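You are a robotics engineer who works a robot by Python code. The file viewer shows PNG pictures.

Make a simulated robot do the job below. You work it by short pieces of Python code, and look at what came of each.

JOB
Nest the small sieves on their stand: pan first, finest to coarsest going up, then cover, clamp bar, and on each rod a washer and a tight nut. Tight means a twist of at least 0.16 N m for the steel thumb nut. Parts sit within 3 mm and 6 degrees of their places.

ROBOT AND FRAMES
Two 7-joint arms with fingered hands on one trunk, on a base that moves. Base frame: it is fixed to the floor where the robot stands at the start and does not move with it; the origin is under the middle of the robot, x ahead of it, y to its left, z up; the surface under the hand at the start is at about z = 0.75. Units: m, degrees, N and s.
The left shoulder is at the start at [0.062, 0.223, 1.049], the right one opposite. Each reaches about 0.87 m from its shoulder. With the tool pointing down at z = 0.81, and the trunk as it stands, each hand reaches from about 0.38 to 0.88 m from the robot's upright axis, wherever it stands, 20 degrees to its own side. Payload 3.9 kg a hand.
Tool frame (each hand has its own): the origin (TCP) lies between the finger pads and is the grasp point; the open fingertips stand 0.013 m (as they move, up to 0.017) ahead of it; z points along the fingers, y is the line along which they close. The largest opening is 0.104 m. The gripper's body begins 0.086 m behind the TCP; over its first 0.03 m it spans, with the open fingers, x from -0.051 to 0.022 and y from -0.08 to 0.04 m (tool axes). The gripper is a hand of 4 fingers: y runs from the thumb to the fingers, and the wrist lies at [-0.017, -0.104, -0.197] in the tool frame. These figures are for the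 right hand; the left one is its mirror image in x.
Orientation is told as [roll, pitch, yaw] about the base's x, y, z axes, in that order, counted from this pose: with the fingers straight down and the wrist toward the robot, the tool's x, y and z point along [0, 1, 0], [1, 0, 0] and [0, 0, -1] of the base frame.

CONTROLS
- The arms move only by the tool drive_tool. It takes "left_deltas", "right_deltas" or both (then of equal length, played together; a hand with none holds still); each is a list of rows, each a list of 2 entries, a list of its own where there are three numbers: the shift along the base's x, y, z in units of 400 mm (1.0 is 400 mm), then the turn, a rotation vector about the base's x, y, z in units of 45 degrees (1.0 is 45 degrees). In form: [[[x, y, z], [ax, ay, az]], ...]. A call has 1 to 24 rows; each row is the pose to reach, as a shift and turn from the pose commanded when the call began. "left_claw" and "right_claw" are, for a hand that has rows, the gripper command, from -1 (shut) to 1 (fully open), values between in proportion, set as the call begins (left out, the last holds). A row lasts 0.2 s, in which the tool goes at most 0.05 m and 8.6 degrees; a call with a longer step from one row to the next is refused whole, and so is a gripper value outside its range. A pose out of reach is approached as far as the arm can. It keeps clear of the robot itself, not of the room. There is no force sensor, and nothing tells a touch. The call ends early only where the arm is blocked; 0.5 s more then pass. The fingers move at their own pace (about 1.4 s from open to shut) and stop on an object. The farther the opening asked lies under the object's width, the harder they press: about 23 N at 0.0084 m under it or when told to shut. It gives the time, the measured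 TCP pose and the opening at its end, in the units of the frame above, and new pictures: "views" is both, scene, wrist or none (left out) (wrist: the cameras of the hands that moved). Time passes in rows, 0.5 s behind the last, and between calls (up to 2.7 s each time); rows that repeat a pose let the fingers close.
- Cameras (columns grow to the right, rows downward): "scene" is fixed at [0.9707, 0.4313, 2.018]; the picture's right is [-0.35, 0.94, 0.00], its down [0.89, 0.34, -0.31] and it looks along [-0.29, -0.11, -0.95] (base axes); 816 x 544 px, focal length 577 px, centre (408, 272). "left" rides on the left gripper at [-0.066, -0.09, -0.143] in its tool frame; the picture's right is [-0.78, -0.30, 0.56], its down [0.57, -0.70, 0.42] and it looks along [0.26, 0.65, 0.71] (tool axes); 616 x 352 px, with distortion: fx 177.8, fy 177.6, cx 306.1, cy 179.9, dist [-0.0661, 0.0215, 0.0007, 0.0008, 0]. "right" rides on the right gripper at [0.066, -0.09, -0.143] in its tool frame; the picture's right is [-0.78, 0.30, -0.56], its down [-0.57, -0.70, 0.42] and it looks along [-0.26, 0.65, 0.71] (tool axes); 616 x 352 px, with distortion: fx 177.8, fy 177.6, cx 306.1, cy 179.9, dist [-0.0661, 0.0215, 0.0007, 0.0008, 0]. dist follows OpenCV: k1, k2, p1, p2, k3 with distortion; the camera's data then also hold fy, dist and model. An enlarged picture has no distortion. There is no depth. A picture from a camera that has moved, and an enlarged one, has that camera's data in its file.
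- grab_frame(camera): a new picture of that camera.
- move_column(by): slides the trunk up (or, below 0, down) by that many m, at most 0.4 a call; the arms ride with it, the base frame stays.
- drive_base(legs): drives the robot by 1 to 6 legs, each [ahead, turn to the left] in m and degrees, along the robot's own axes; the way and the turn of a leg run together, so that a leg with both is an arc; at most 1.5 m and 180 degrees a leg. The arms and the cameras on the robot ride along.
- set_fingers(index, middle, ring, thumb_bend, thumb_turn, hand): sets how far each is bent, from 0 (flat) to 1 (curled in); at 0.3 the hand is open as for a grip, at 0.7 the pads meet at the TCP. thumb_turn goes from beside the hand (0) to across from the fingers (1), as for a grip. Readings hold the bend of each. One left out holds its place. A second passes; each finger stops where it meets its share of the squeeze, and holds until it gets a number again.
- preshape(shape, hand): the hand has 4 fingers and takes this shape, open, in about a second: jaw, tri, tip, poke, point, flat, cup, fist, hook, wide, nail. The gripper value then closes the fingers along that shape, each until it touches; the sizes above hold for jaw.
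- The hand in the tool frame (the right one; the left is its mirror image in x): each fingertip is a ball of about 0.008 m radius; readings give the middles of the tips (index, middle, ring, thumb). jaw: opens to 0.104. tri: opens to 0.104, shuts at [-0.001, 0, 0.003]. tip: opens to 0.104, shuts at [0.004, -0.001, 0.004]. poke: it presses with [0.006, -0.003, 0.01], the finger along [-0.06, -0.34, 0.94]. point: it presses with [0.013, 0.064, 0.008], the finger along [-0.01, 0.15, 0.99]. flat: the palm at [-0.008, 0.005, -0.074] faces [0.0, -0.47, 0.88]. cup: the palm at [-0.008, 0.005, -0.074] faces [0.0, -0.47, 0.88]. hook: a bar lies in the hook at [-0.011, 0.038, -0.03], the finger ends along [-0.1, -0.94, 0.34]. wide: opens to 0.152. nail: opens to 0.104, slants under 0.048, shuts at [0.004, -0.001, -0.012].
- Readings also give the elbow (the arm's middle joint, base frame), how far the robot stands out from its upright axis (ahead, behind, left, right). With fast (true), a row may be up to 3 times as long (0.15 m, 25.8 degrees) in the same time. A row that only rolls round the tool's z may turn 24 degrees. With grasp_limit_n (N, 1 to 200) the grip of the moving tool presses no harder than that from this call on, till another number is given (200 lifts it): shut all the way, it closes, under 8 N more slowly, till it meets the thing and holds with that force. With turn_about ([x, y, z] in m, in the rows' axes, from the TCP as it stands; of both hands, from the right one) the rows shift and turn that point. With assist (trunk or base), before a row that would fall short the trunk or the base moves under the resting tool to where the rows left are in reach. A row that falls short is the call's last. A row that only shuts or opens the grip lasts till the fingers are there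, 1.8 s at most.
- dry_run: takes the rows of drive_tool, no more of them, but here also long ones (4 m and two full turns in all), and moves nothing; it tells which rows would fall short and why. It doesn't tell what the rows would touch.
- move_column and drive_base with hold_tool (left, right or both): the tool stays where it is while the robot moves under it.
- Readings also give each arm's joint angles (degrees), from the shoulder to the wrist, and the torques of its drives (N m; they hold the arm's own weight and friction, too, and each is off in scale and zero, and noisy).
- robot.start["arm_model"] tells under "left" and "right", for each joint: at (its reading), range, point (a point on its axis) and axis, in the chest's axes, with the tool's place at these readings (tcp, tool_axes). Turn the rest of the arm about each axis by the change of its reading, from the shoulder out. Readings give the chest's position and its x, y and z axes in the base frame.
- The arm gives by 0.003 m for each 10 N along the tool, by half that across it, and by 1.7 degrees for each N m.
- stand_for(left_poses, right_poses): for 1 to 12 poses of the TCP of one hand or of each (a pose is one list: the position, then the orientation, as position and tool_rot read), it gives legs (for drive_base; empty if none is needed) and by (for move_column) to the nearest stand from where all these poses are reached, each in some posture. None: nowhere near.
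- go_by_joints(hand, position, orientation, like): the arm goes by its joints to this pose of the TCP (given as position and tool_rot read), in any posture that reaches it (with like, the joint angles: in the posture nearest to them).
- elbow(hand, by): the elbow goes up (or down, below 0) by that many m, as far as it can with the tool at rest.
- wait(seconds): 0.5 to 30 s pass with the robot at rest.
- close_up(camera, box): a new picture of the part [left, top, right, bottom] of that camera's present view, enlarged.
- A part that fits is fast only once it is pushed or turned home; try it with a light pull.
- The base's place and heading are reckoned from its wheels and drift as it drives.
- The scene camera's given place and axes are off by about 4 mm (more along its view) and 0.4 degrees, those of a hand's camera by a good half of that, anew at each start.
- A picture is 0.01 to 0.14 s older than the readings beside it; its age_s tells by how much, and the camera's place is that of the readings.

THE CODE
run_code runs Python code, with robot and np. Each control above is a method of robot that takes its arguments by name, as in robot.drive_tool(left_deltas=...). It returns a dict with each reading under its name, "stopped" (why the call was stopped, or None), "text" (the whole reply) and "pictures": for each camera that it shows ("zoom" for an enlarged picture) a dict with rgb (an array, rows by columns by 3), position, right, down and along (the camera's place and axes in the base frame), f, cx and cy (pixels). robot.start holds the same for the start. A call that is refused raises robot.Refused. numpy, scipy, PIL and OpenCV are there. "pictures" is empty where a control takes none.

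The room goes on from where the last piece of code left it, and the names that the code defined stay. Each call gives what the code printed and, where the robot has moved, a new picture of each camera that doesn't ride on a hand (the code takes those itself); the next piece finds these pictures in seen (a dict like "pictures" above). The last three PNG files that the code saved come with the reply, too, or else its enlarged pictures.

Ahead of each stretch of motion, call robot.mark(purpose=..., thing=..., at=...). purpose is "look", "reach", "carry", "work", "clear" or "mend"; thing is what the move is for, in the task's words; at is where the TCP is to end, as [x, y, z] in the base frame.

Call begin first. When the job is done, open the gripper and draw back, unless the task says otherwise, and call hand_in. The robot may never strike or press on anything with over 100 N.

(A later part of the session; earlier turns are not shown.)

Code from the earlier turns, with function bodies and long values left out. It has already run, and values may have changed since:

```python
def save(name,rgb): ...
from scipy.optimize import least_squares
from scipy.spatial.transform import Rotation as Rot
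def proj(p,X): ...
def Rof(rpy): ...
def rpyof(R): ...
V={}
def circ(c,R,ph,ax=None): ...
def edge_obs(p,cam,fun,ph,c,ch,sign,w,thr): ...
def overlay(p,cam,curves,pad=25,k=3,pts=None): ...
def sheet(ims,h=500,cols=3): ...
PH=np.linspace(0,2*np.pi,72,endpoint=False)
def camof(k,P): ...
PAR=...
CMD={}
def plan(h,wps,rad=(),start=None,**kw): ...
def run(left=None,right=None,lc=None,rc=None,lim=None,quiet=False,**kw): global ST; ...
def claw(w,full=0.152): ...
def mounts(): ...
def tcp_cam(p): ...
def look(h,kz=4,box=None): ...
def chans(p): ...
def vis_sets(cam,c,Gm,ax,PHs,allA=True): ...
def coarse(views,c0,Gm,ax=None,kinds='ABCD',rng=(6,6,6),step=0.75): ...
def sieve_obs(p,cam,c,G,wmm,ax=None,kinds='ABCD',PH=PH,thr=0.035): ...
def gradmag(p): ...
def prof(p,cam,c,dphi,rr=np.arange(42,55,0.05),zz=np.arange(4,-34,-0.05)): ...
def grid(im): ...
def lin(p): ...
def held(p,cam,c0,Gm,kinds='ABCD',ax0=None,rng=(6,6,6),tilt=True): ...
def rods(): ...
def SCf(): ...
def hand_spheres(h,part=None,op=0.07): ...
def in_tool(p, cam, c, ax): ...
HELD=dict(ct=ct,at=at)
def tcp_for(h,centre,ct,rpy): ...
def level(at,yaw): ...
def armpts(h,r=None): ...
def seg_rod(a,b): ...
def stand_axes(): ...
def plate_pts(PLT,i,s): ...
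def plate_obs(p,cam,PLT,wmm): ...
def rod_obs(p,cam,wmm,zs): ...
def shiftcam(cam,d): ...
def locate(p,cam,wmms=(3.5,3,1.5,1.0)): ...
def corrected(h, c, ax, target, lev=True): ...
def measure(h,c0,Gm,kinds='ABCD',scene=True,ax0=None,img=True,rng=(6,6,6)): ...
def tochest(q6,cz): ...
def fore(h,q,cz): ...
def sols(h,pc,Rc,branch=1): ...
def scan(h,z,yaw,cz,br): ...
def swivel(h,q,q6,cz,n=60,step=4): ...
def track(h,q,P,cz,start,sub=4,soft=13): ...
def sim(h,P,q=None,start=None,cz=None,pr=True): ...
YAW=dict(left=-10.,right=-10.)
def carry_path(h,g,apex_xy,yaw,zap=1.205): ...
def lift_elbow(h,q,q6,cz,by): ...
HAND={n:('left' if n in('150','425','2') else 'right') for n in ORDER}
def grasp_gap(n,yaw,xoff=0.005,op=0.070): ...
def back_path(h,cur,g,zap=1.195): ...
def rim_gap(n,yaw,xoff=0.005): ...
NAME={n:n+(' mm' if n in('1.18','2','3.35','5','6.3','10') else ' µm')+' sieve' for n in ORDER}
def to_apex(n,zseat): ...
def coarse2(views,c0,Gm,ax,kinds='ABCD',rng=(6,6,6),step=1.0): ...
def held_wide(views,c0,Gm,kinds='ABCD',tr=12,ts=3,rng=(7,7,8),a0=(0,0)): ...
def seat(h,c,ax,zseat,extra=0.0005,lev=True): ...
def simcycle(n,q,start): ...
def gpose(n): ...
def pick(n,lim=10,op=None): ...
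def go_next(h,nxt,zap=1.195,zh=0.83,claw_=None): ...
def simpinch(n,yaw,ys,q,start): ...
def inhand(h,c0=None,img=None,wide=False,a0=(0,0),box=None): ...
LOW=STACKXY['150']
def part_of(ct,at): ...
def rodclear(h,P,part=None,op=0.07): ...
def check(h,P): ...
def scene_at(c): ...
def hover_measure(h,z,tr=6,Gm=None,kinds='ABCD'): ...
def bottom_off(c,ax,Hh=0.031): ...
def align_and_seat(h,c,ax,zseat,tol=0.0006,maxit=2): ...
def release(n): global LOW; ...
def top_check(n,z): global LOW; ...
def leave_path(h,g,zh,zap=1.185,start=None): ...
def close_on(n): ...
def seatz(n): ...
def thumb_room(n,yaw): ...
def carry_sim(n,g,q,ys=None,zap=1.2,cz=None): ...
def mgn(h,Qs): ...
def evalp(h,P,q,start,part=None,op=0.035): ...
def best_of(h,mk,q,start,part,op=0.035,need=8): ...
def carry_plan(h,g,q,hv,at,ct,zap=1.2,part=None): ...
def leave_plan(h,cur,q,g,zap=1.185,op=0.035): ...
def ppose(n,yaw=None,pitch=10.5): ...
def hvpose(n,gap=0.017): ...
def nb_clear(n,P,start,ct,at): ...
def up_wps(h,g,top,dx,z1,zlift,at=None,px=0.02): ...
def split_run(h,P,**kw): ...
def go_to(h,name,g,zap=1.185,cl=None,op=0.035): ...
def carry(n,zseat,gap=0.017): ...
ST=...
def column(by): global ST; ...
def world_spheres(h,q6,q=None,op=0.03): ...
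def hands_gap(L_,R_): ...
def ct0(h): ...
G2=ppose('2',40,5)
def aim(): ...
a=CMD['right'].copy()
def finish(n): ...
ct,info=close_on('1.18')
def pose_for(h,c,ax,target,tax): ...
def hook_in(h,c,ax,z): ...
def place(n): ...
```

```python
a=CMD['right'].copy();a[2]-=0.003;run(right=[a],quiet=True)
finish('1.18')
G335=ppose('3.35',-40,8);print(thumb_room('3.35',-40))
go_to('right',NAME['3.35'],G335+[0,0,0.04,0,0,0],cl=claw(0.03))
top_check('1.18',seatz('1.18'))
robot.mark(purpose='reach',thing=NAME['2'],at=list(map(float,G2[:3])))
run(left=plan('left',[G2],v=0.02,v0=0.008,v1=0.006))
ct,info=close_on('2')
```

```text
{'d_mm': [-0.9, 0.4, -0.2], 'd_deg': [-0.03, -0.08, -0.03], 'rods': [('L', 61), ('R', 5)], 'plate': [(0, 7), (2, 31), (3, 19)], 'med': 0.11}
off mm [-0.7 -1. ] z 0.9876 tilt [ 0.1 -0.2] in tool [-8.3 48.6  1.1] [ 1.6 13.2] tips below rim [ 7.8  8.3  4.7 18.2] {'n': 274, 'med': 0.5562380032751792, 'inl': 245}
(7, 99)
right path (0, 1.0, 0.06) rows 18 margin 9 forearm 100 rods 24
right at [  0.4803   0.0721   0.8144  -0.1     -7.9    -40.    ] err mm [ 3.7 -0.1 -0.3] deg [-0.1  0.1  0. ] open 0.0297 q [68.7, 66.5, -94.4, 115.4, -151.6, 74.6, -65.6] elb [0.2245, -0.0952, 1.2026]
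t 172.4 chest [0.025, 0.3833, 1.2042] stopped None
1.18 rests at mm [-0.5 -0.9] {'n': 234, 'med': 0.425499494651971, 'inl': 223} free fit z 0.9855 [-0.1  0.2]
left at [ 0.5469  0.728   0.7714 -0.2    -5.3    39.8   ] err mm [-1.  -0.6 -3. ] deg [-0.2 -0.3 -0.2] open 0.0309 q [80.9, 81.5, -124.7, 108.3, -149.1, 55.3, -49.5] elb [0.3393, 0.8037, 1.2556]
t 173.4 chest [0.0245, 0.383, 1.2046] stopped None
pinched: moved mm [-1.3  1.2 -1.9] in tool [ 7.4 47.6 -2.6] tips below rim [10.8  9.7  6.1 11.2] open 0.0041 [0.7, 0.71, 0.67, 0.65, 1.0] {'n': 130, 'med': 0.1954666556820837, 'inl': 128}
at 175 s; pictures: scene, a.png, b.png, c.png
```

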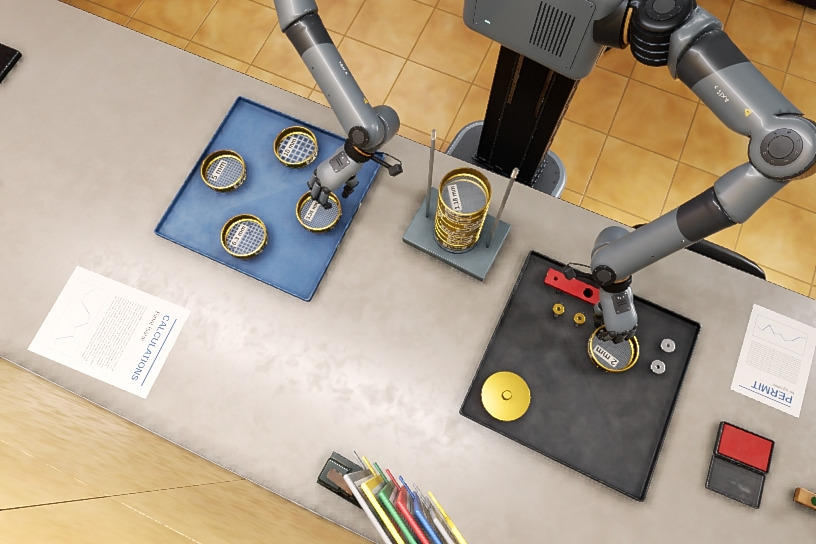

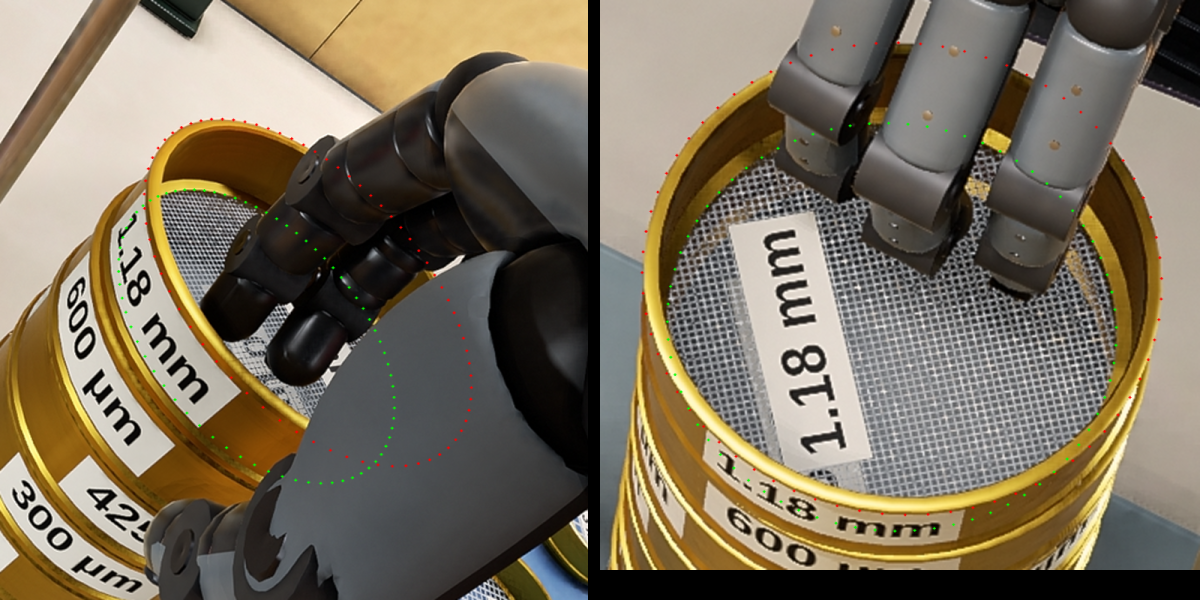

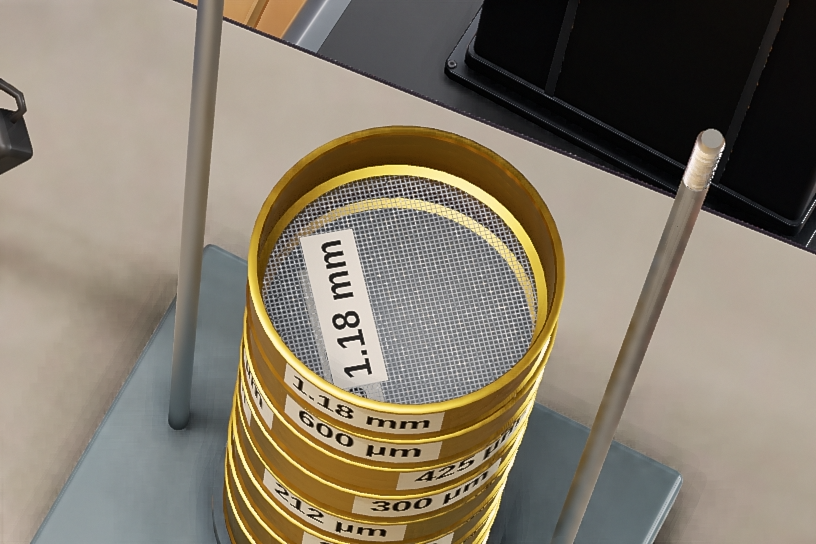

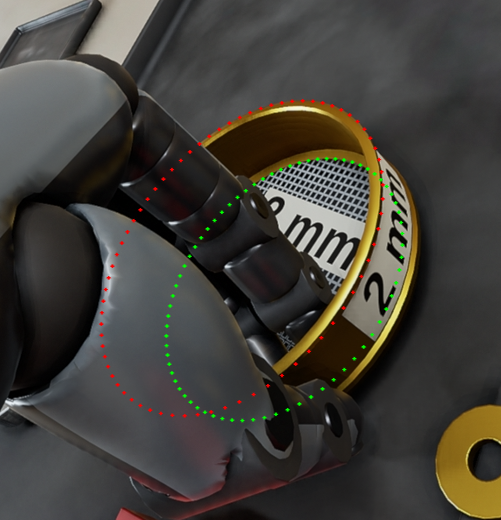

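```python
def pose_for(h,c,ax,target,tax):
    a=ax[:,2];v=np.cross(a,tax);s=np.linalg.norm(v);Rc=Rot.from_rotvec(v/s*np.arcsin(s)).as_matrix() if s>1e-9 else np.eye(3)
    tcp=np.array(ST[h+'_position']);new=np.array(target)+Rc@(tcp-c);e=tcp-CMD[h][:3]
    return np.r_[CMD[h][:3]+new-tcp+0.45*e,rpyof(Rc@Rof(CMD[h][3:]))]
def hook_in(h,c,ax,z):
    f=np.array([np.cos(np.radians(CMD[h][5])),np.sin(np.radians(CMD[h][5])),0]);A=np.r_[aim(),0];rows=[]
    for hc,th,b in((14.5,3.5,-2.2),(12,4.5,-2.2),(9.8,4.5,-2.0),(9.3,4.5,0.0),(6,3,0.1),(2.6,1.5,0.0),(-0.5,0.3,0)):
        t=np.radians(th);tax=f*np.sin(t)+[0,0,np.cos(t)];rows.append(pose_for(h,c,ax,A+f*(b/1000+0.031*np.sin(t))+[0,0,z+hc/1000],tax))
    tq=np.array(ST[h+'_joint torques']);run(**{h:np.array(rows)});print('torque change',np.round(np.array(ST[h+'_joint torques'])-tq,1))
    return hover_measure(h,z,tr=3)
YAW['left']=6
HELD['ct']=np.array([0.009,0.0485,0.003])
c,ax,ok=place('2')
```

```text
left path (0.09, 0.9, 0.08) rows 23 margin 9 forearm 127 rods 16
neighbours 569
left at [  0.3965   0.3431   1.0184  -0.2    -13.1      6.    ] err mm [-1.4  1.5 -3.1] deg [-0.2  0.2  0. ] open 0.0003 q [126.4, 38.5, -102.4, 133.8, -108.5, 86.3, -42.0] elb [0.3797, 0.5632, 1.4141]
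t 180.3 chest [0.0239, 0.3848, 1.2074] stopped None
{'d_mm': [-0.8, 0.1, -0.3], 'd_deg': [0.05, -0.05, -0.32], 'rods': [('L', 10), ('R', 64)], 'plate': [(0, 9), (2, 18)], 'med': 0.27}
off mm [-0.8  0.7] z 1.0257 tilt [-0.1  0.1] in tool [ 8.6 49.6  3.1] [-0.1 12.9] tips below rim [10.9  9.8  5.4 12.2] {'n': 322, 'med': 0.4448290025836078, 'inl': 292}
left at [  0.3984   0.3434   1.0043   0.3    -13.1      5.9   ] err mm [ 0.4  2.2 -1.7] deg [ 0.2 -0.2 -0.1] open 0.0007 q [125.8, 36.3, -104.0, 132.8, -109.6, 85.8, -40.8] elb [0.3807, 0.5545, 1.409]
t 182.0 chest [0.024, 0.3835, 1.2063] stopped None
torque change [-0.3  0.4 -0.6 -0.3  0.   0.   0. ]
{'d_mm': [-1.7, -2.2, 0.2], 'd_deg': [0.04, 0.06, -0.14], 'rods': [('L', 11), ('R', 64)], 'plate': [(0, 9), (2, 17)], 'med': 0.25}
off mm [-0.3 -0.1] z 1.0154 tilt [-3.  -0.7] in tool [ 6.6 47.8 -0.4] [-0.1 10. ] tips below rim [11.9 10.7  6.5 12. ] {'n': 300, 'med': 0.46107827512690136, 'inl': 276}
NOT SEATED
at 182 s; pictures: scene, a.png
```

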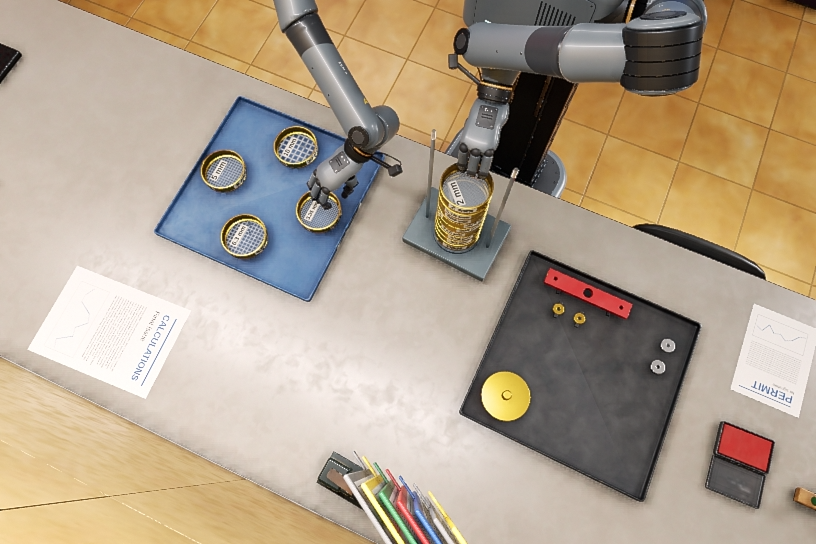

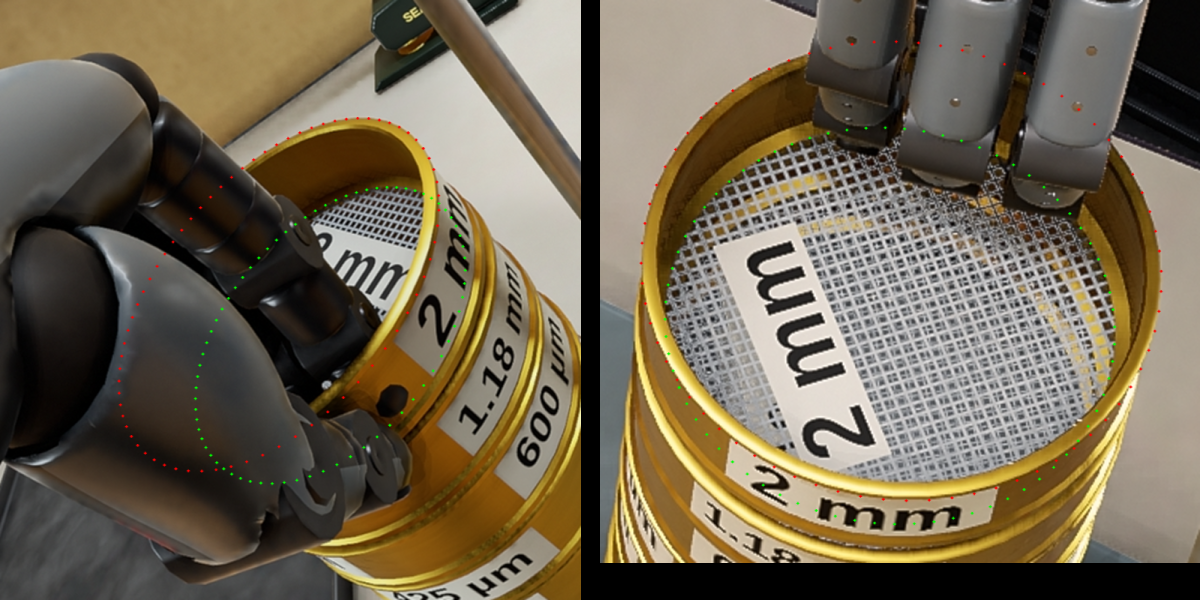

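```python
robot.mark(purpose='mend',thing=NAME['2'],at=list(map(float,CMD['left'][:3])))
a=CMD['left'].copy();a[:3]+=[-0.0018,-0.0007,-0.0005]
run(left=[(CMD['left']+a)/2,a])
c,ax,info=hover_measure('left',seatz('2')+0.001,tr=3)
```

```text
left at [  0.3977   0.3425   1.0032   0.4    -13.       5.9   ] err mm [ 1.5  2.  -2.3] deg [ 0.3 -0.1 -0.1] open 0.0007 q [125.8, 36.1, -103.9, 132.7, -109.5, 85.8, -40.7] elb [0.3813, 0.5526, 1.41]
t 182.5 chest [0.0241, 0.3836, 1.2063] stopped None
{'d_mm': [-3.8, -2.3, 0.3], 'd_deg': [0.08, -0.16, 0.04], 'rods': [('L', 9), ('R', 65)], 'plate': [(0, 9), (2, 17)], 'med': 0.18}
off mm [-1.  -0.6] z 1.0136 tilt [-2.1 -0.6] in tool [ 7.3 47.5  0.5] [-0.1 10.8] tips below rim [11.5 10.4  6.1 11.9] {'n': 256, 'med': 0.3582430248491005, 'inl': 243}
at 183 s; pictures: scene, a.png
```

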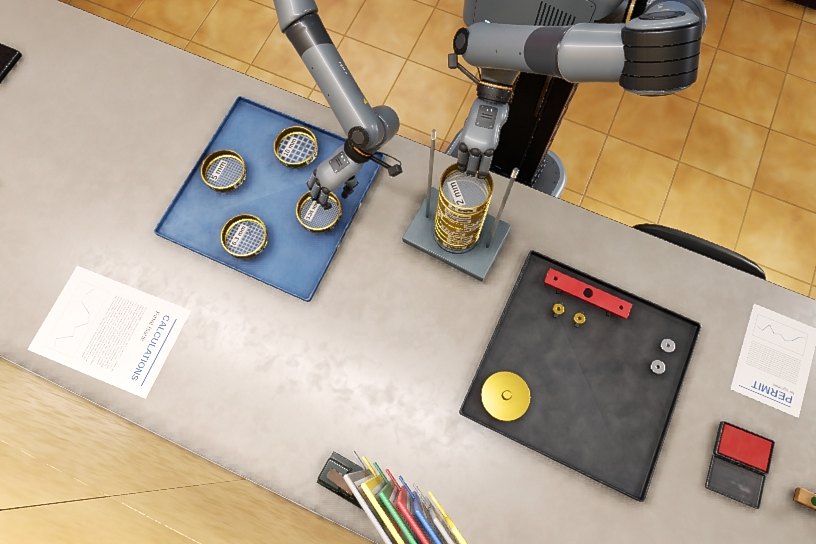

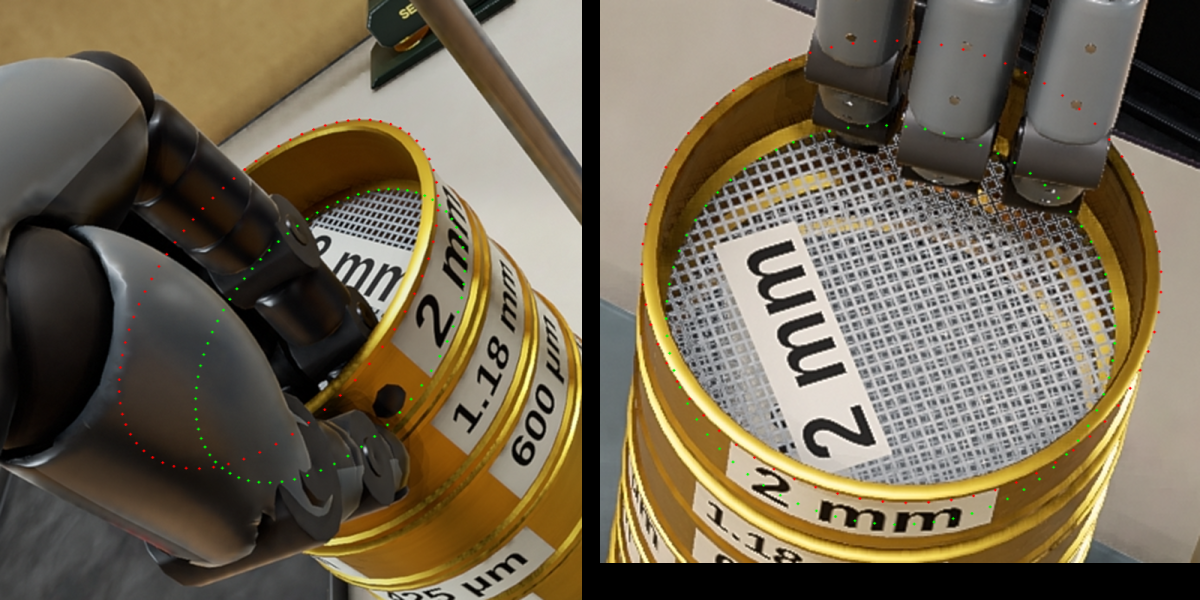

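```python
finish('2')
cams={k:camof(k,PAR) for k in V}
def fit_circles(views,items,x0,free,wmms=(2.5,1.5,0.8),PHs=PH):
    # items: name -> (function of parameters giving centre and radius, channel, sign, visible-side rule)
    Q=dict(x0)
    for w in wmms:
        OB=[]
        for p,cam in views:
            for nm,(fn,ch,sg,side) in items.items():
                c,R=fn(Q);c=np.array(c);d=(c-cam['position'])@cam['along']
                if d<0.04: continue
                v=(cam['position']-c)[:2];v/=np.linalg.norm(v);cs_=np.cos(PHs)*v[0]+np.sin(PHs)*v[1]
                ph=PHs[cs_<0.15] if side=='far' else PHs[cs_>-0.15] if side=='near' else PHs
                t,n,ok=edge_obs(p,cam,lambda ph:circ(c,R,ph)[0],ph,c,ch,sg,max(2,w*cam['f']/d/1000),0.015)
                if ok.sum()>4: OB.append((cam,fn,ph[ok],t[ok],n[ok]))
        def f(x):
            R=dict(Q);R.update(zip(free,x));return np.concatenate([((proj(cam,circ(*fn(R),ph)[0])-t)*n).sum(1) for cam,fn,ph,t,n in OB])
        s=least_squares(f,[Q[k] for k in free],loss='cauchy',f_scale=max(0.7,0.6*w),x_scale=0.001);Q.update(zip(free,map(float,s.x)))
    return Q,dict(n=len(s.fun),med=round(float(np.median(np.abs(s.fun))),2),inl=int((np.abs(s.fun)<1.2).sum()))
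vs=[(lin(V[k]),cams[k]) for k in('S0','L1','L2','R1','R2')]
CV,info=fit_circles(vs,{'top':(lambda Q:([Q['x'],Q['y'],Q['z']],Q['R']),'yel',-1,'far')},dict(x=0.7585,y=0.579,z=0.764,R=0.052),('x','y','z','R'),wmms=(4,2.5,1.5,0.8));print(CV,info)
ims=[overlay(p,cam,[circ([CV['x'],CV['y'],CV['z']],CV['R'],PH)[0],circ([CV['x'],CV['y'],CV['z']],0.009,PH[::3])[0],circ([CV['x'],CV['y'],CV['z']+0.02],0.009,PH[::3])[0]],k=None,pad=10) for p,cam in vs]
save('b.png',sheet(ims,520,3))
```

```text
{'d_mm': [-2.3, -1.4, 0.3], 'd_deg': [-0.01, -0.1, -0.02], 'rods': [('L', 7), ('R', 64)], 'plate': [(0, 9), (2, 18)], 'med': 0.2}
off mm [-1.6  0. ] z 1.0115 tilt [-0.1  0.4] in tool [ 7.9 47.9  2.6] [ 0.8 12.9] tips below rim [ 6.5  6.9  2.1 17.8] {'n': 268, 'med': 0.3598668118712712, 'inl': 242}
{'x': 0.7581215181805557, 'y': 0.5782229499835702, 'z': 0.76297578651809, 'R': 0.052152389404821156} {'n': 196, 'med': 0.11, 'inl': 196}
at 184 s; pictures: scene, a.png, b.png
```

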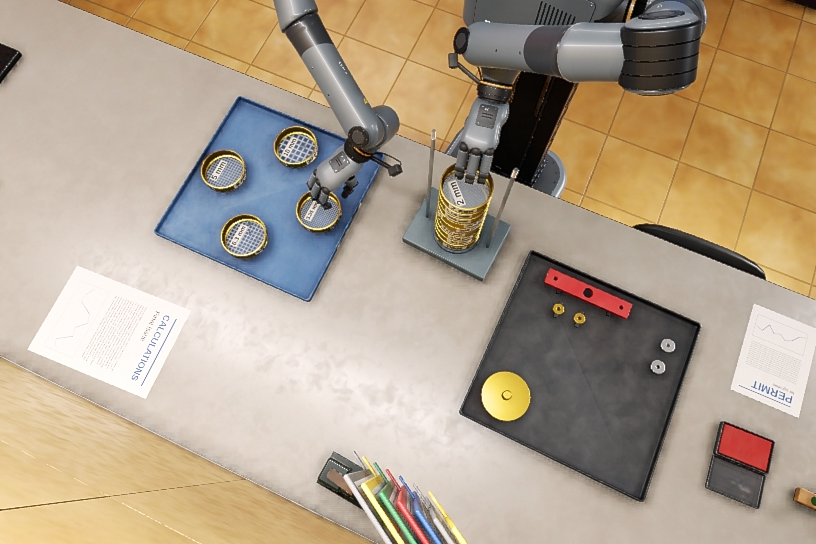

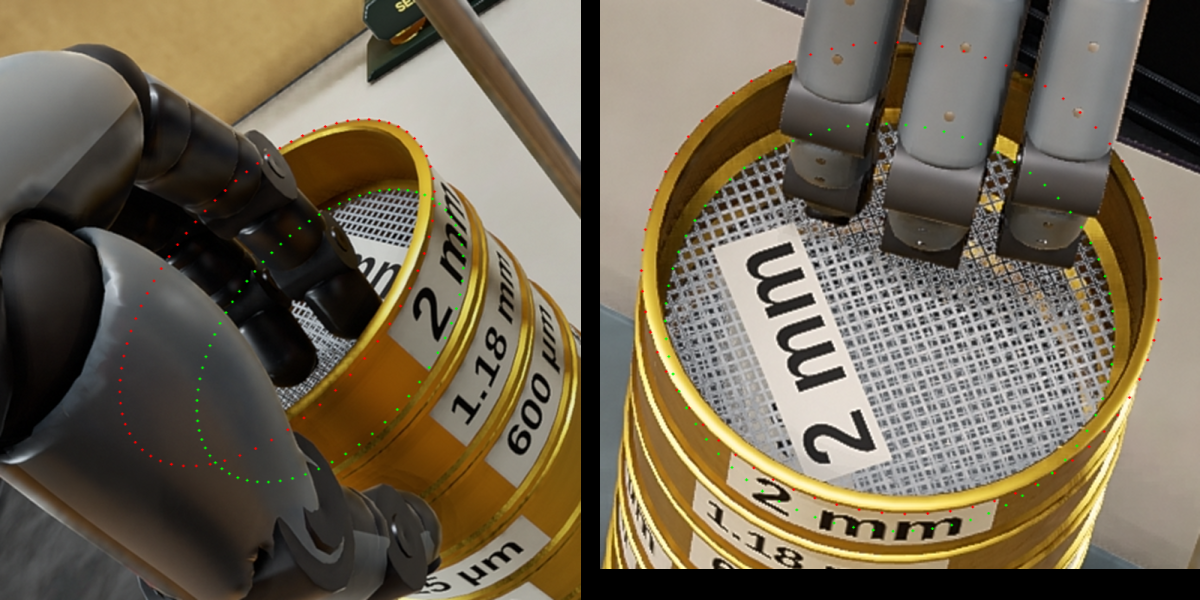

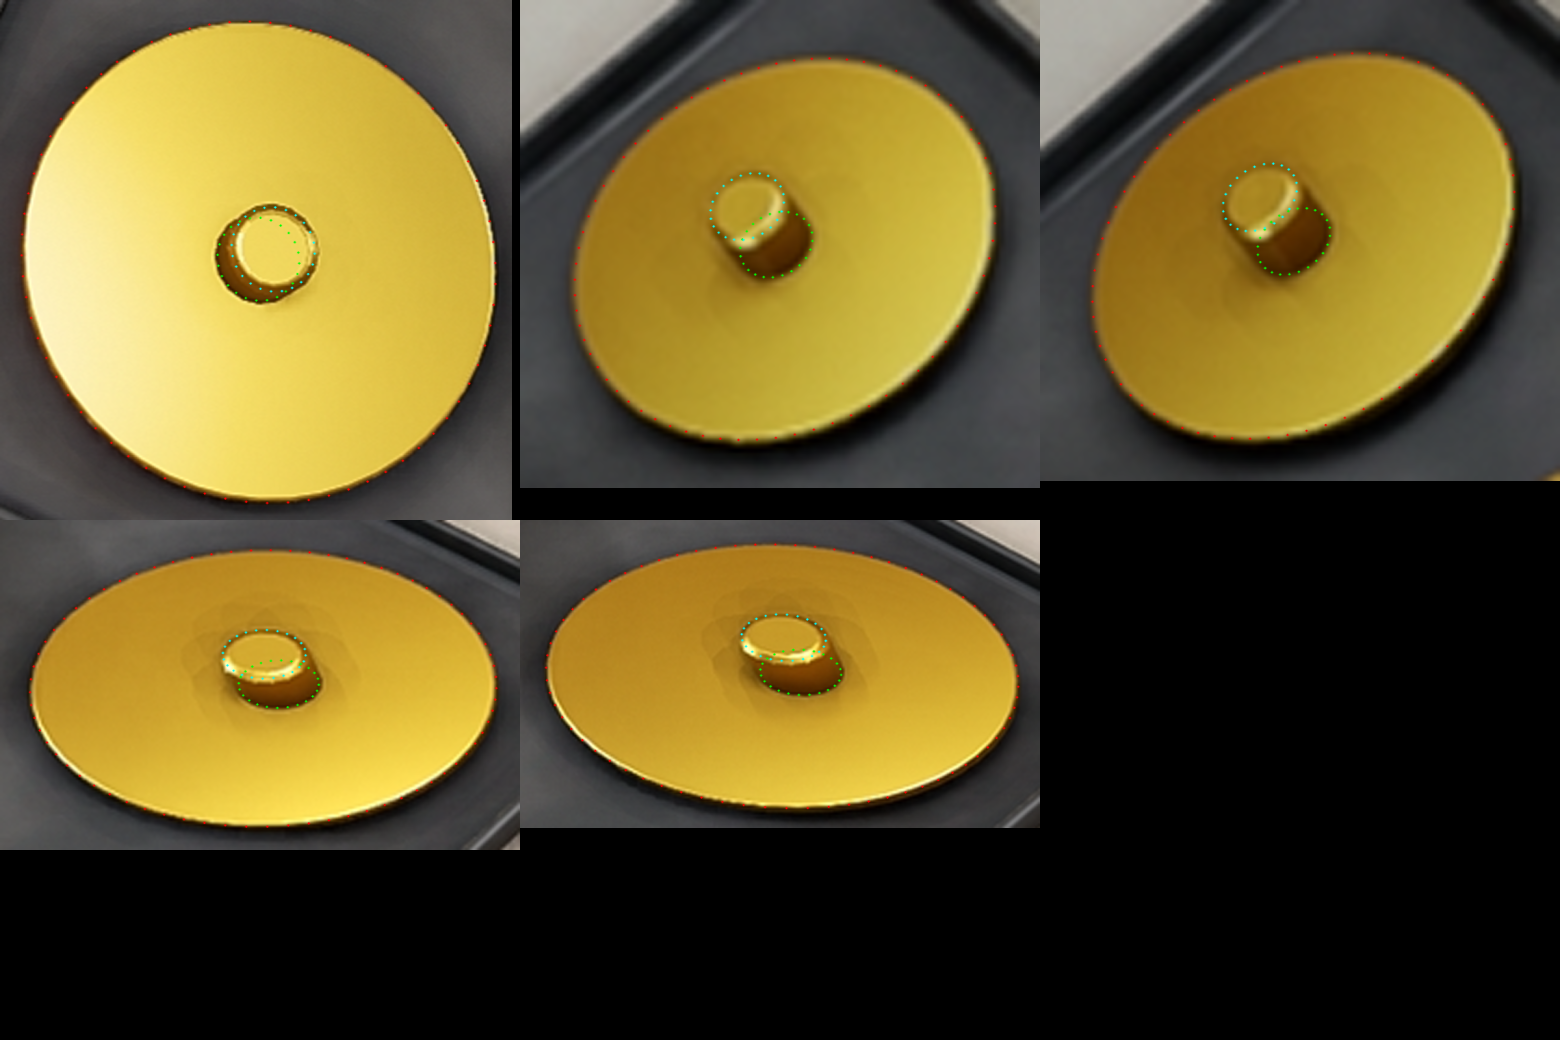

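```python
GCOV=np.r_[np.array([CV['x'],CV['y'],0.7785])-Rof([0,0,10])@np.array([0.002,0,0]),0,0,10]
go_to('left','cover',GCOV+[0,0,0.05,0,0,0],cl=claw(0.042))
top_check('2',seatz('2'))
robot.mark(purpose='reach',thing=NAME['3.35'],at=list(map(float,G335[:3])))
run(right=plan('right',[G335+[-0.0015,0,0,0,0,0]],v=0.02,v0=0.008,v1=0.006))
ct,info=close_on('3.35')
```

```text
left path (0.09, 0.9, 0.08) rows 21 margin 8 forearm 129 rods 26
left at [ 0.7607  0.578   0.8255 -0.1     0.      9.7   ] err mm [ 2.2  1.7 -3. ] deg [-0.1  0.  -0.3] open 0.0413 q [83.6, 57.0, -114.7, 63.8, -102.2, 30.7, -116.5] elb [0.4159, 0.7064, 1.2307]
t 188.8 chest [0.0246, 0.3835, 1.2016] stopped None
2 rests at mm [-1.4 -0.1] {'n': 222, 'med': 0.4087156662411988, 'inl': 210} free fit z 1.0092 [-0.   0.1]
right at [  0.4777   0.0723   0.7736  -0.1     -7.9    -39.8   ] err mm [ 2.6  0.1 -1.1] deg [-0.1  0.1  0.2] open 0.0297 q [66.5, 62.3, -97.2, 111.1, -155.2, 72.9, -62.2] elb [0.2388, -0.0863, 1.1793]
t 189.7 chest [0.0242, 0.3837, 1.2019] stopped None
pinched: moved mm [-1.3 -4.6 -2.4] in tool [-11.4  50.2  -0.6] tips below rim [10.2 10.9  5.2 11.2] open 0.0037 [0.7, 0.71, 0.67, 0.67, 1.0] {'n': 122, 'med': 0.16486740464989885, 'inl': 120}
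at 191 s; pictures: scene, b.png, c.png
```

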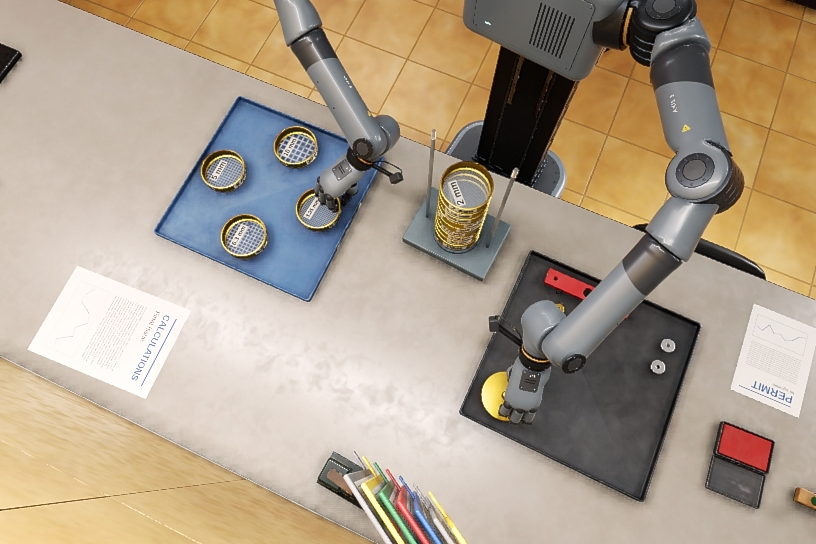

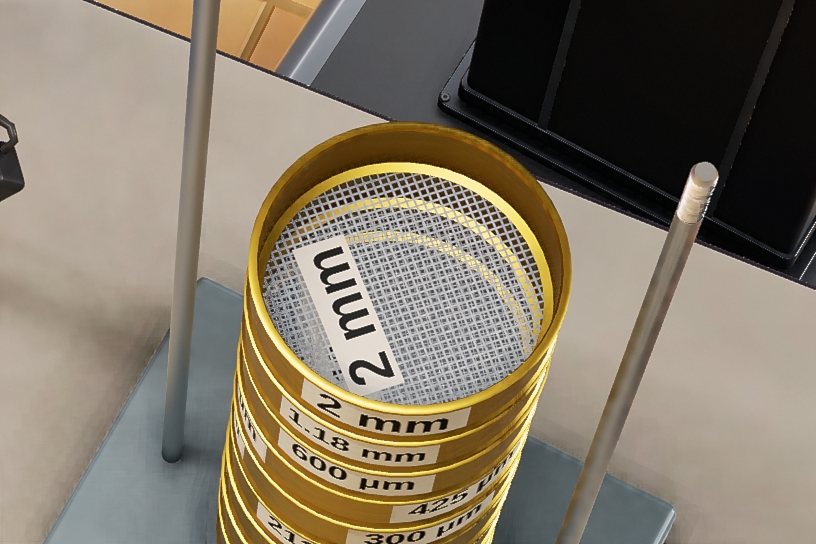

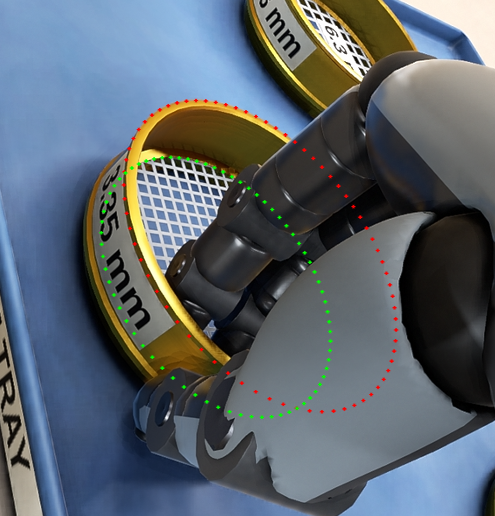

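```python
def hook_in(h,c,ax,z):
    f=np.array([np.cos(np.radians(CMD[h][5])),np.sin(np.radians(CMD[h][5])),0]);A=np.r_[LOW[0],aim()[1],0];rows=[];push=float(np.clip((SCf()-LOW)@f[:2]*1000,0,1.2))
    for hc,th,b in((14,3.5,-1.8),(10.5,4.5,-1.8),(7.5,4.5,-1.2),(5.2,4,-0.2),(2.4,2.2,0),(-0.3,0.6,0.2),(-0.5,0.4,0.2+push)):
        t=np.radians(th);tax=f*np.sin(t)+[0,0,np.cos(t)];rows.append(pose_for(h,c,ax,A+f*(b/1000+0.031*np.sin(t))+[0,0,z+hc/1000],tax))
    tq=np.array(ST[h+'_joint torques']);run(**{h:np.array(rows)});print('torque change',np.round(np.array(ST[h+'_joint torques'])-tq,1))
    return hover_measure(h,z,tr=3)
HELD['ct']=np.array([ct[0]-0.0005,0.050,0.003])
c,ax,ok=place('3.35')
```

```text
right path (0, 1.0, 0.06) rows 20 margin 7 forearm 96 rods 17
neighbours 74
right at [  0.3948   0.3753   1.0395  -0.3    -13.     -10.1   ] err mm [-2.6 -0.8 -5.7] deg [-0.3  0.3 -0.1] open 0.0007 q [111.2, 34.6, -83.9, 128.4, -118.2, 94.0, -61.4] elb [0.3291, 0.0827, 1.3518]
t 195.8 chest [0.0251, 0.384, 1.2067] stopped None
{'d_mm': [-1.5, -0.1, 0.4], 'd_deg': [0.07, -0.05, -0.04], 'rods': [('L', 65), ('R', 23)], 'plate': [(0, 8), (2, 31), (3, 15)], 'med': 0.16}
off mm [-3.6  0.4] z 1.0503 tilt [-2.  -0.3] in tool [-11.8  49.3  -0.4] [-0.9 11. ] tips below rim [13.1 13.2  7.5 13.8] {'n': 307, 'med': 0.46585254955051725, 'inl': 254}
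right at [  0.3984   0.3759   1.0277  -0.8    -10.8     -9.7   ] err mm [-1.2  1.  -1.8] deg [-0.1  0.2  0.2] open 0.0007 q [109.7, 34.7, -84.9, 127.1, -118.1, 92.2, -63.1] elb [0.3333, 0.0814, 1.3444]
t 197.6 chest [0.0252, 0.3841, 1.2067] stopped None
torque change [ 0.4  0.2  0.1  0.2  0.1 -0.2 -0. ]
{'d_mm': [-0.8, -0.1, 0.6], 'd_deg': [-0.01, -0.07, 0.03], 'rods': [('L', 65), ('R', 23)], 'plate': [(0, 8), (2, 29), (3, 11)], 'med': 0.15}
off mm [-0.2 -0.4] z 1.0365 tilt [ 0.1 -0. ] in tool [-11.7  49.9  -0.6] [-0.8 10.7] tips below rim [13.1 13.2  7.6 13.7] {'n': 267, 'med': 0.3728566039766961, 'inl': 226}
seated
at 198 s; pictures: scene, a.png
```

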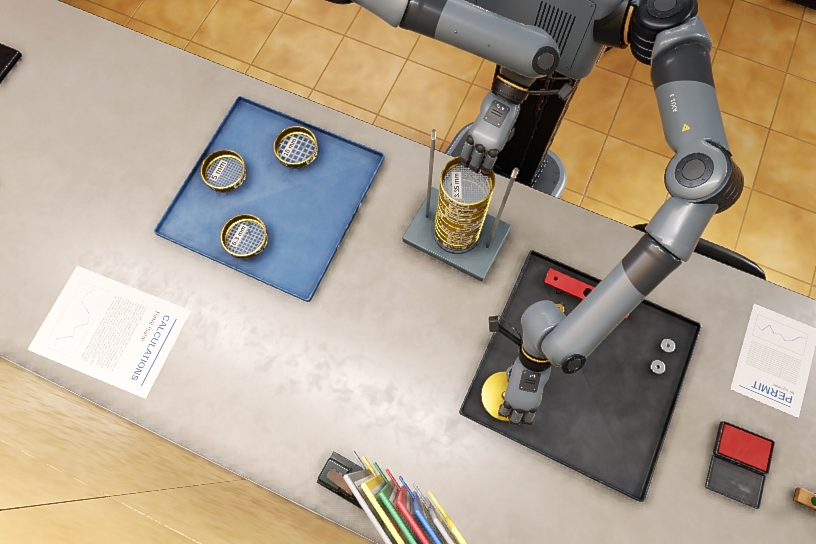

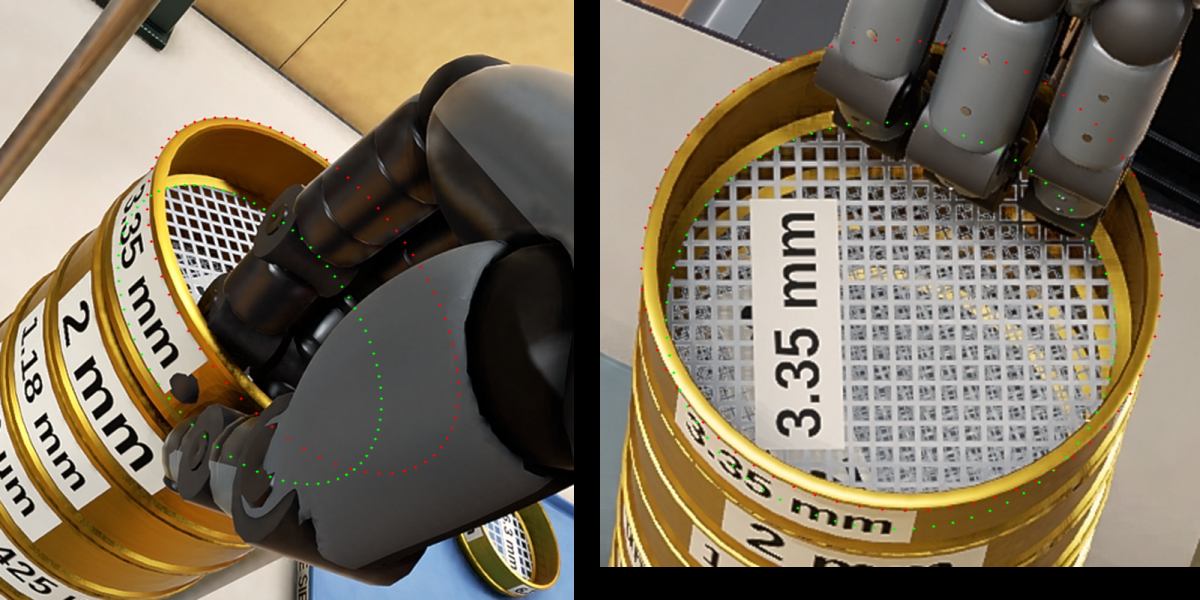

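```python
def fetch(prev,n,yaw,pitch=11):
    finish(prev);print(thumb_room(n,yaw))
    go_to('right',NAME[n],ppose(n,yaw,pitch)+[-0.001,0,0,0,0,0],cl=claw(0.034))
    top_check(prev,seatz(prev));ct,info=close_on(n)
    assert info['inl']>90 and ST['right_opening']<0.008 and abs(ct[1]-0.05)<0.005
    HELD['ct']=np.array([ct[0]-0.0005,0.050,0.002])
DROOP=np.radians(12.3);AT0=np.array([0,np.sin(DROOP),-np.cos(DROOP)])
fetch('3.35','5',-50)
c,ax,ok=place('5')
```

```text
{'d_mm': [-0.3, 0.3, 1.2], 'd_deg': [-0.0, -0.01, 0.01], 'rods': [('L', 65), ('R', 12)], 'plate': [(0, 8), (2, 28), (3, 14)], 'med': 0.15}
off mm [ 0.  -0.5] z 1.0357 tilt [ 0.3 -0.3] in tool [-11.5  49.6   0.5] [-1. 11.] tips below rim [ 8.2  7.6  3.8 18.2] {'n': 303, 'med': 0.5796019263683347, 'inl': 245}
(122, 40)
right path (0, 1.0, 0.06) rows 22 margin 8 forearm 144 rods 25
right at [  0.4706  -0.1824   0.7749  -0.2    -11.     -49.7   ] err mm [ 3.1 -3.8  0.4] deg [-0.2  0.   0.3] open 0.0352 q [61.2, 81.8, -98.3, 93.3, -154.9, 45.6, -69.0] elb [0.1542, -0.1302, 1.215]
t 203.9 chest [0.0249, 0.3843, 1.2034] stopped None
3.35 rests at mm [ 0.1 -0.3] {'n': 259, 'med': 0.33119597742839624, 'inl': 219} free fit z 1.0345 [-0.1  0.1]
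pinched: moved mm [-0.6 -6.4 -2. ] in tool [-11.1  50.9   3.5] tips below rim [ 8.5  8.3  4.1 10. ] open 0.0032 [0.71, 0.71, 0.69, 0.67, 1.0] {'n': 125, 'med': 0.3174958932240043, 'inl': 115}
right path (0, 1.0, 0.06) rows 24 margin 9 forearm 161 rods 17
neighbours 78
right at [  0.3977   0.376    1.0701   0.1    -12.2     -9.8   ] err mm [-0.6  0.1  1. ] deg [0.1 0.1 0.2] open 0.0011 q [113.3, 38.5, -80.4, 127.9, -113.3, 93.2, -65.7] elb [0.3201, 0.0717, 1.3646]
t 211.3 chest [0.0248, 0.3846, 1.203] stopped None
{'d_mm': [-0.6, 0.5, 0.3], 'd_deg': [-0.01, 0.05, -0.11], 'rods': [('L', 65), ('R', 35)], 'plate': [(0, 8), (2, 31), (3, 16)], 'med': 0.15}
off mm [-2.3  1.7] z 1.0763 tilt [ 1.5 -1.2] in tool [-10.4  47.5   3. ] [-0.8 13.8] tips below rim [11.5 10.4  5.7 12.2] {'n': 294, 'med': 0.2813895633215646, 'inl': 259}
right at [  0.4011   0.3744   1.051   -1.1    -13.7     -9.8   ] err mm [ 0.2  0.3 -0.3] deg [-0.2 -0.1 -0. ] open 0.0011 q [113.3, 35.8, -83.8, 127.7, -116.5, 93.3, -63.2] elb [0.3257, 0.0821, 1.3618]
t 212.8 chest [0.0247, 0.3836, 1.2054] stopped None
torque change [ 0.5 -0.4 -0.8  1.   0.2  0.2  0.1]
{'d_mm': [-0.4, -0.6, 0.1], 'd_deg': [0.02, 0.02, -0.04], 'rods': [('L', 65), ('R', 30)], 'plate': [(0, 8), (2, 31), (3, 14)], 'med': 0.14}
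off mm [0.6 0.4] z 1.0592 tilt [-0.2  0.2] in tool [-11.3  48.2   2.8] [-0.8 13.2] tips below rim [11.4 10.3  5.7 12. ] {'n': 259, 'med': 0.3126898304203246, 'inl': 229}
seated
at 213 s; pictures: scene, b.png, c.png, a.png
```

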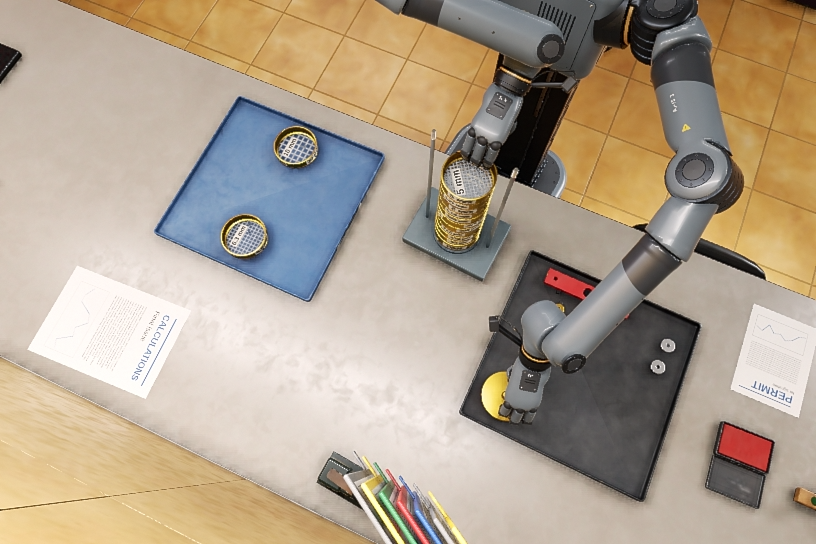

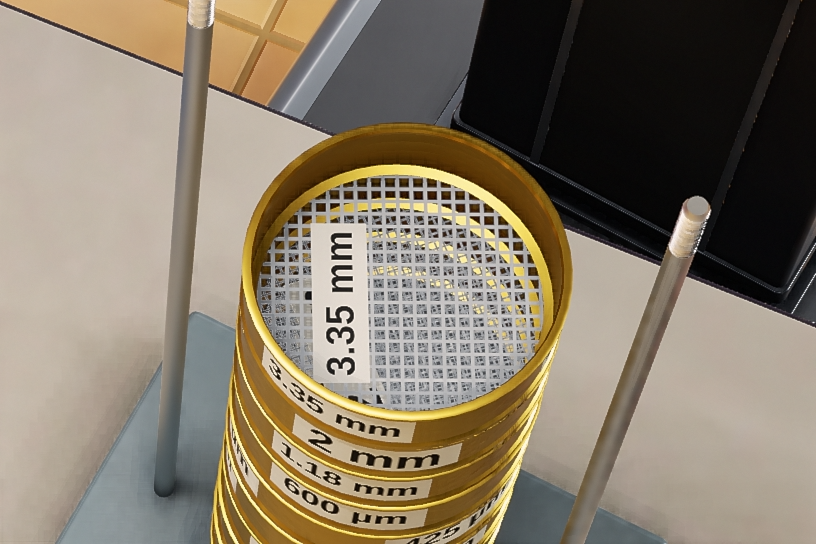

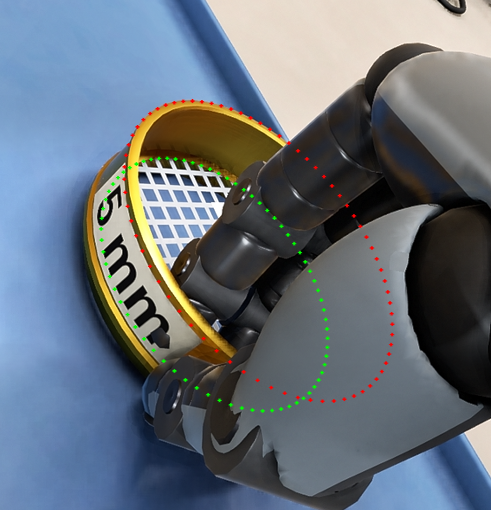

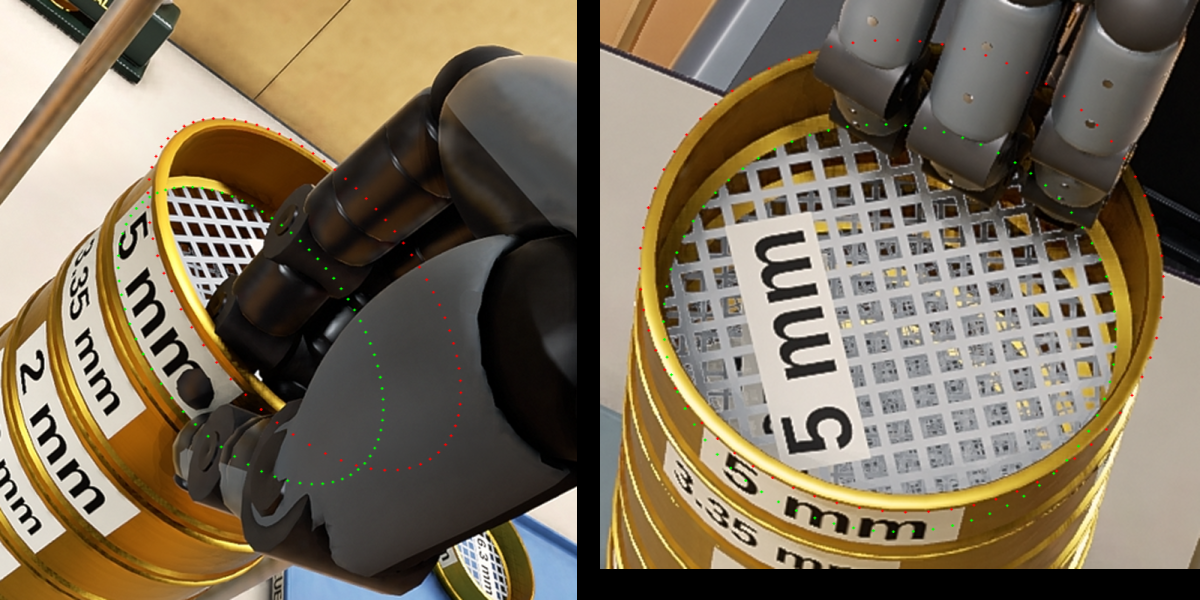

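```python
fetch('5','6.3',-42)
c,ax,ok=place('6.3')
```

```text
{'d_mm': [-1.2, 0.4, 0.2], 'd_deg': [-0.03, 0.03, -0.11], 'rods': [('L', 65), ('R', 21)], 'plate': [(0, 8), (2, 30), (3, 13)], 'med': 0.13}
off mm [0.6 0.1] z 1.0596 tilt [ 0.1 -0.1] in tool [-10.7  47.3   1.5] [-1.1 13.6] tips below rim [ 7.6  6.9  3.  18.9] {'n': 275, 'med': 0.44947594885685815, 'inl': 220}
(113, 99)
right path (0, 0.89, 0.06) rows 19 margin 11 forearm 164 rods 28
right at [  0.5937  -0.0599   0.7749   0.     -10.8    -41.8   ] err mm [-3.7  2.2  0.4] deg [0.  0.2 0.2] open 0.034 q [65.6, 60.8, -93.2, 80.5, -149.1, 50.9, -78.3] elb [0.2435, -0.0811, 1.1782]
t 218.5 chest [0.0248, 0.3832, 1.2057] stopped None
5 rests at mm [0.9 0.2] {'n': 230, 'med': 0.3827583588931114, 'inl': 210} free fit z 1.0589 [-0.1  0.1]
pinched: moved mm [-0.5 -1.4 -2. ] in tool [-8.4 53.9  3.8] tips below rim [ 8.6  9.   3.4 10.2] open 0.0 [0.69, 0.7, 0.65, 0.7, 1.0] {'n': 130, 'med': 0.20467920094937983, 'inl': 128}
right path (0, 0.89, 0.06) rows 21 margin 11 forearm 175 rods 17
neighbours 153
right at [  0.3973   0.373    1.0926   0.     -11.9    -10.1   ] err mm [-0.8 -0.3 -0.5] deg [ 0.   0.4 -0.1] open 0.0 q [116.2, 41.4, -79.3, 127.5, -109.3, 92.0, -68.2] elb [0.3079, 0.0658, 1.3822]
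t 225.2 chest [0.025, 0.3833, 1.2051] stopped None
{'d_mm': [-1.3, 0.4, 0.8], 'd_deg': [0.0, -0.09, -0.11], 'rods': [('L', 65), ('R', 37)], 'plate': [(0, 7), (2, 29), (3, 14)], 'med': 0.14}
off mm [2.4 0.1] z 1.0982 tilt [ 2.1 -0.8] in tool [-8.2 50.8  4.4] [-0.4 13.9] tips below rim [ 9.9 10.6  4.3 12.4] {'n': 290, 'med': 0.30919040097718326, 'inl': 266}
right at [  0.3958   0.3737   1.0753  -0.5    -14.      -9.9   ] err mm [-1.   0.7 -1. ] deg [-0.   0.1 -0. ] open 0.0 q [116.2, 38.1, -81.6, 128.5, -112.7, 93.4, -64.1] elb [0.3118, 0.0776, 1.3795]
t 226.9 chest [0.0248, 0.3835, 1.2051] stopped None
torque change [0.  0.2 0.2 0.9 0.1 0.1 0. ]
{'d_mm': [-1.2, 1.0, 0.1], 'd_deg': [-0.08, -0.05, -0.08], 'rods': [('L', 65), ('R', 31)], 'plate': [(0, 8), (2, 29), (3, 18)], 'med': 0.16}
off mm [-0.6  1.4] z 1.0832 tilt [-0.1  0.2] in tool [-7.9 50.7  4.5] [-0.2 13.7] tips below rim [ 9.5 10.4  4.1 12. ] {'n': 250, 'med': 0.3092910353554026, 'inl': 220}
seated
at 227 s; pictures: scene, b.png, c.png, a.png
```

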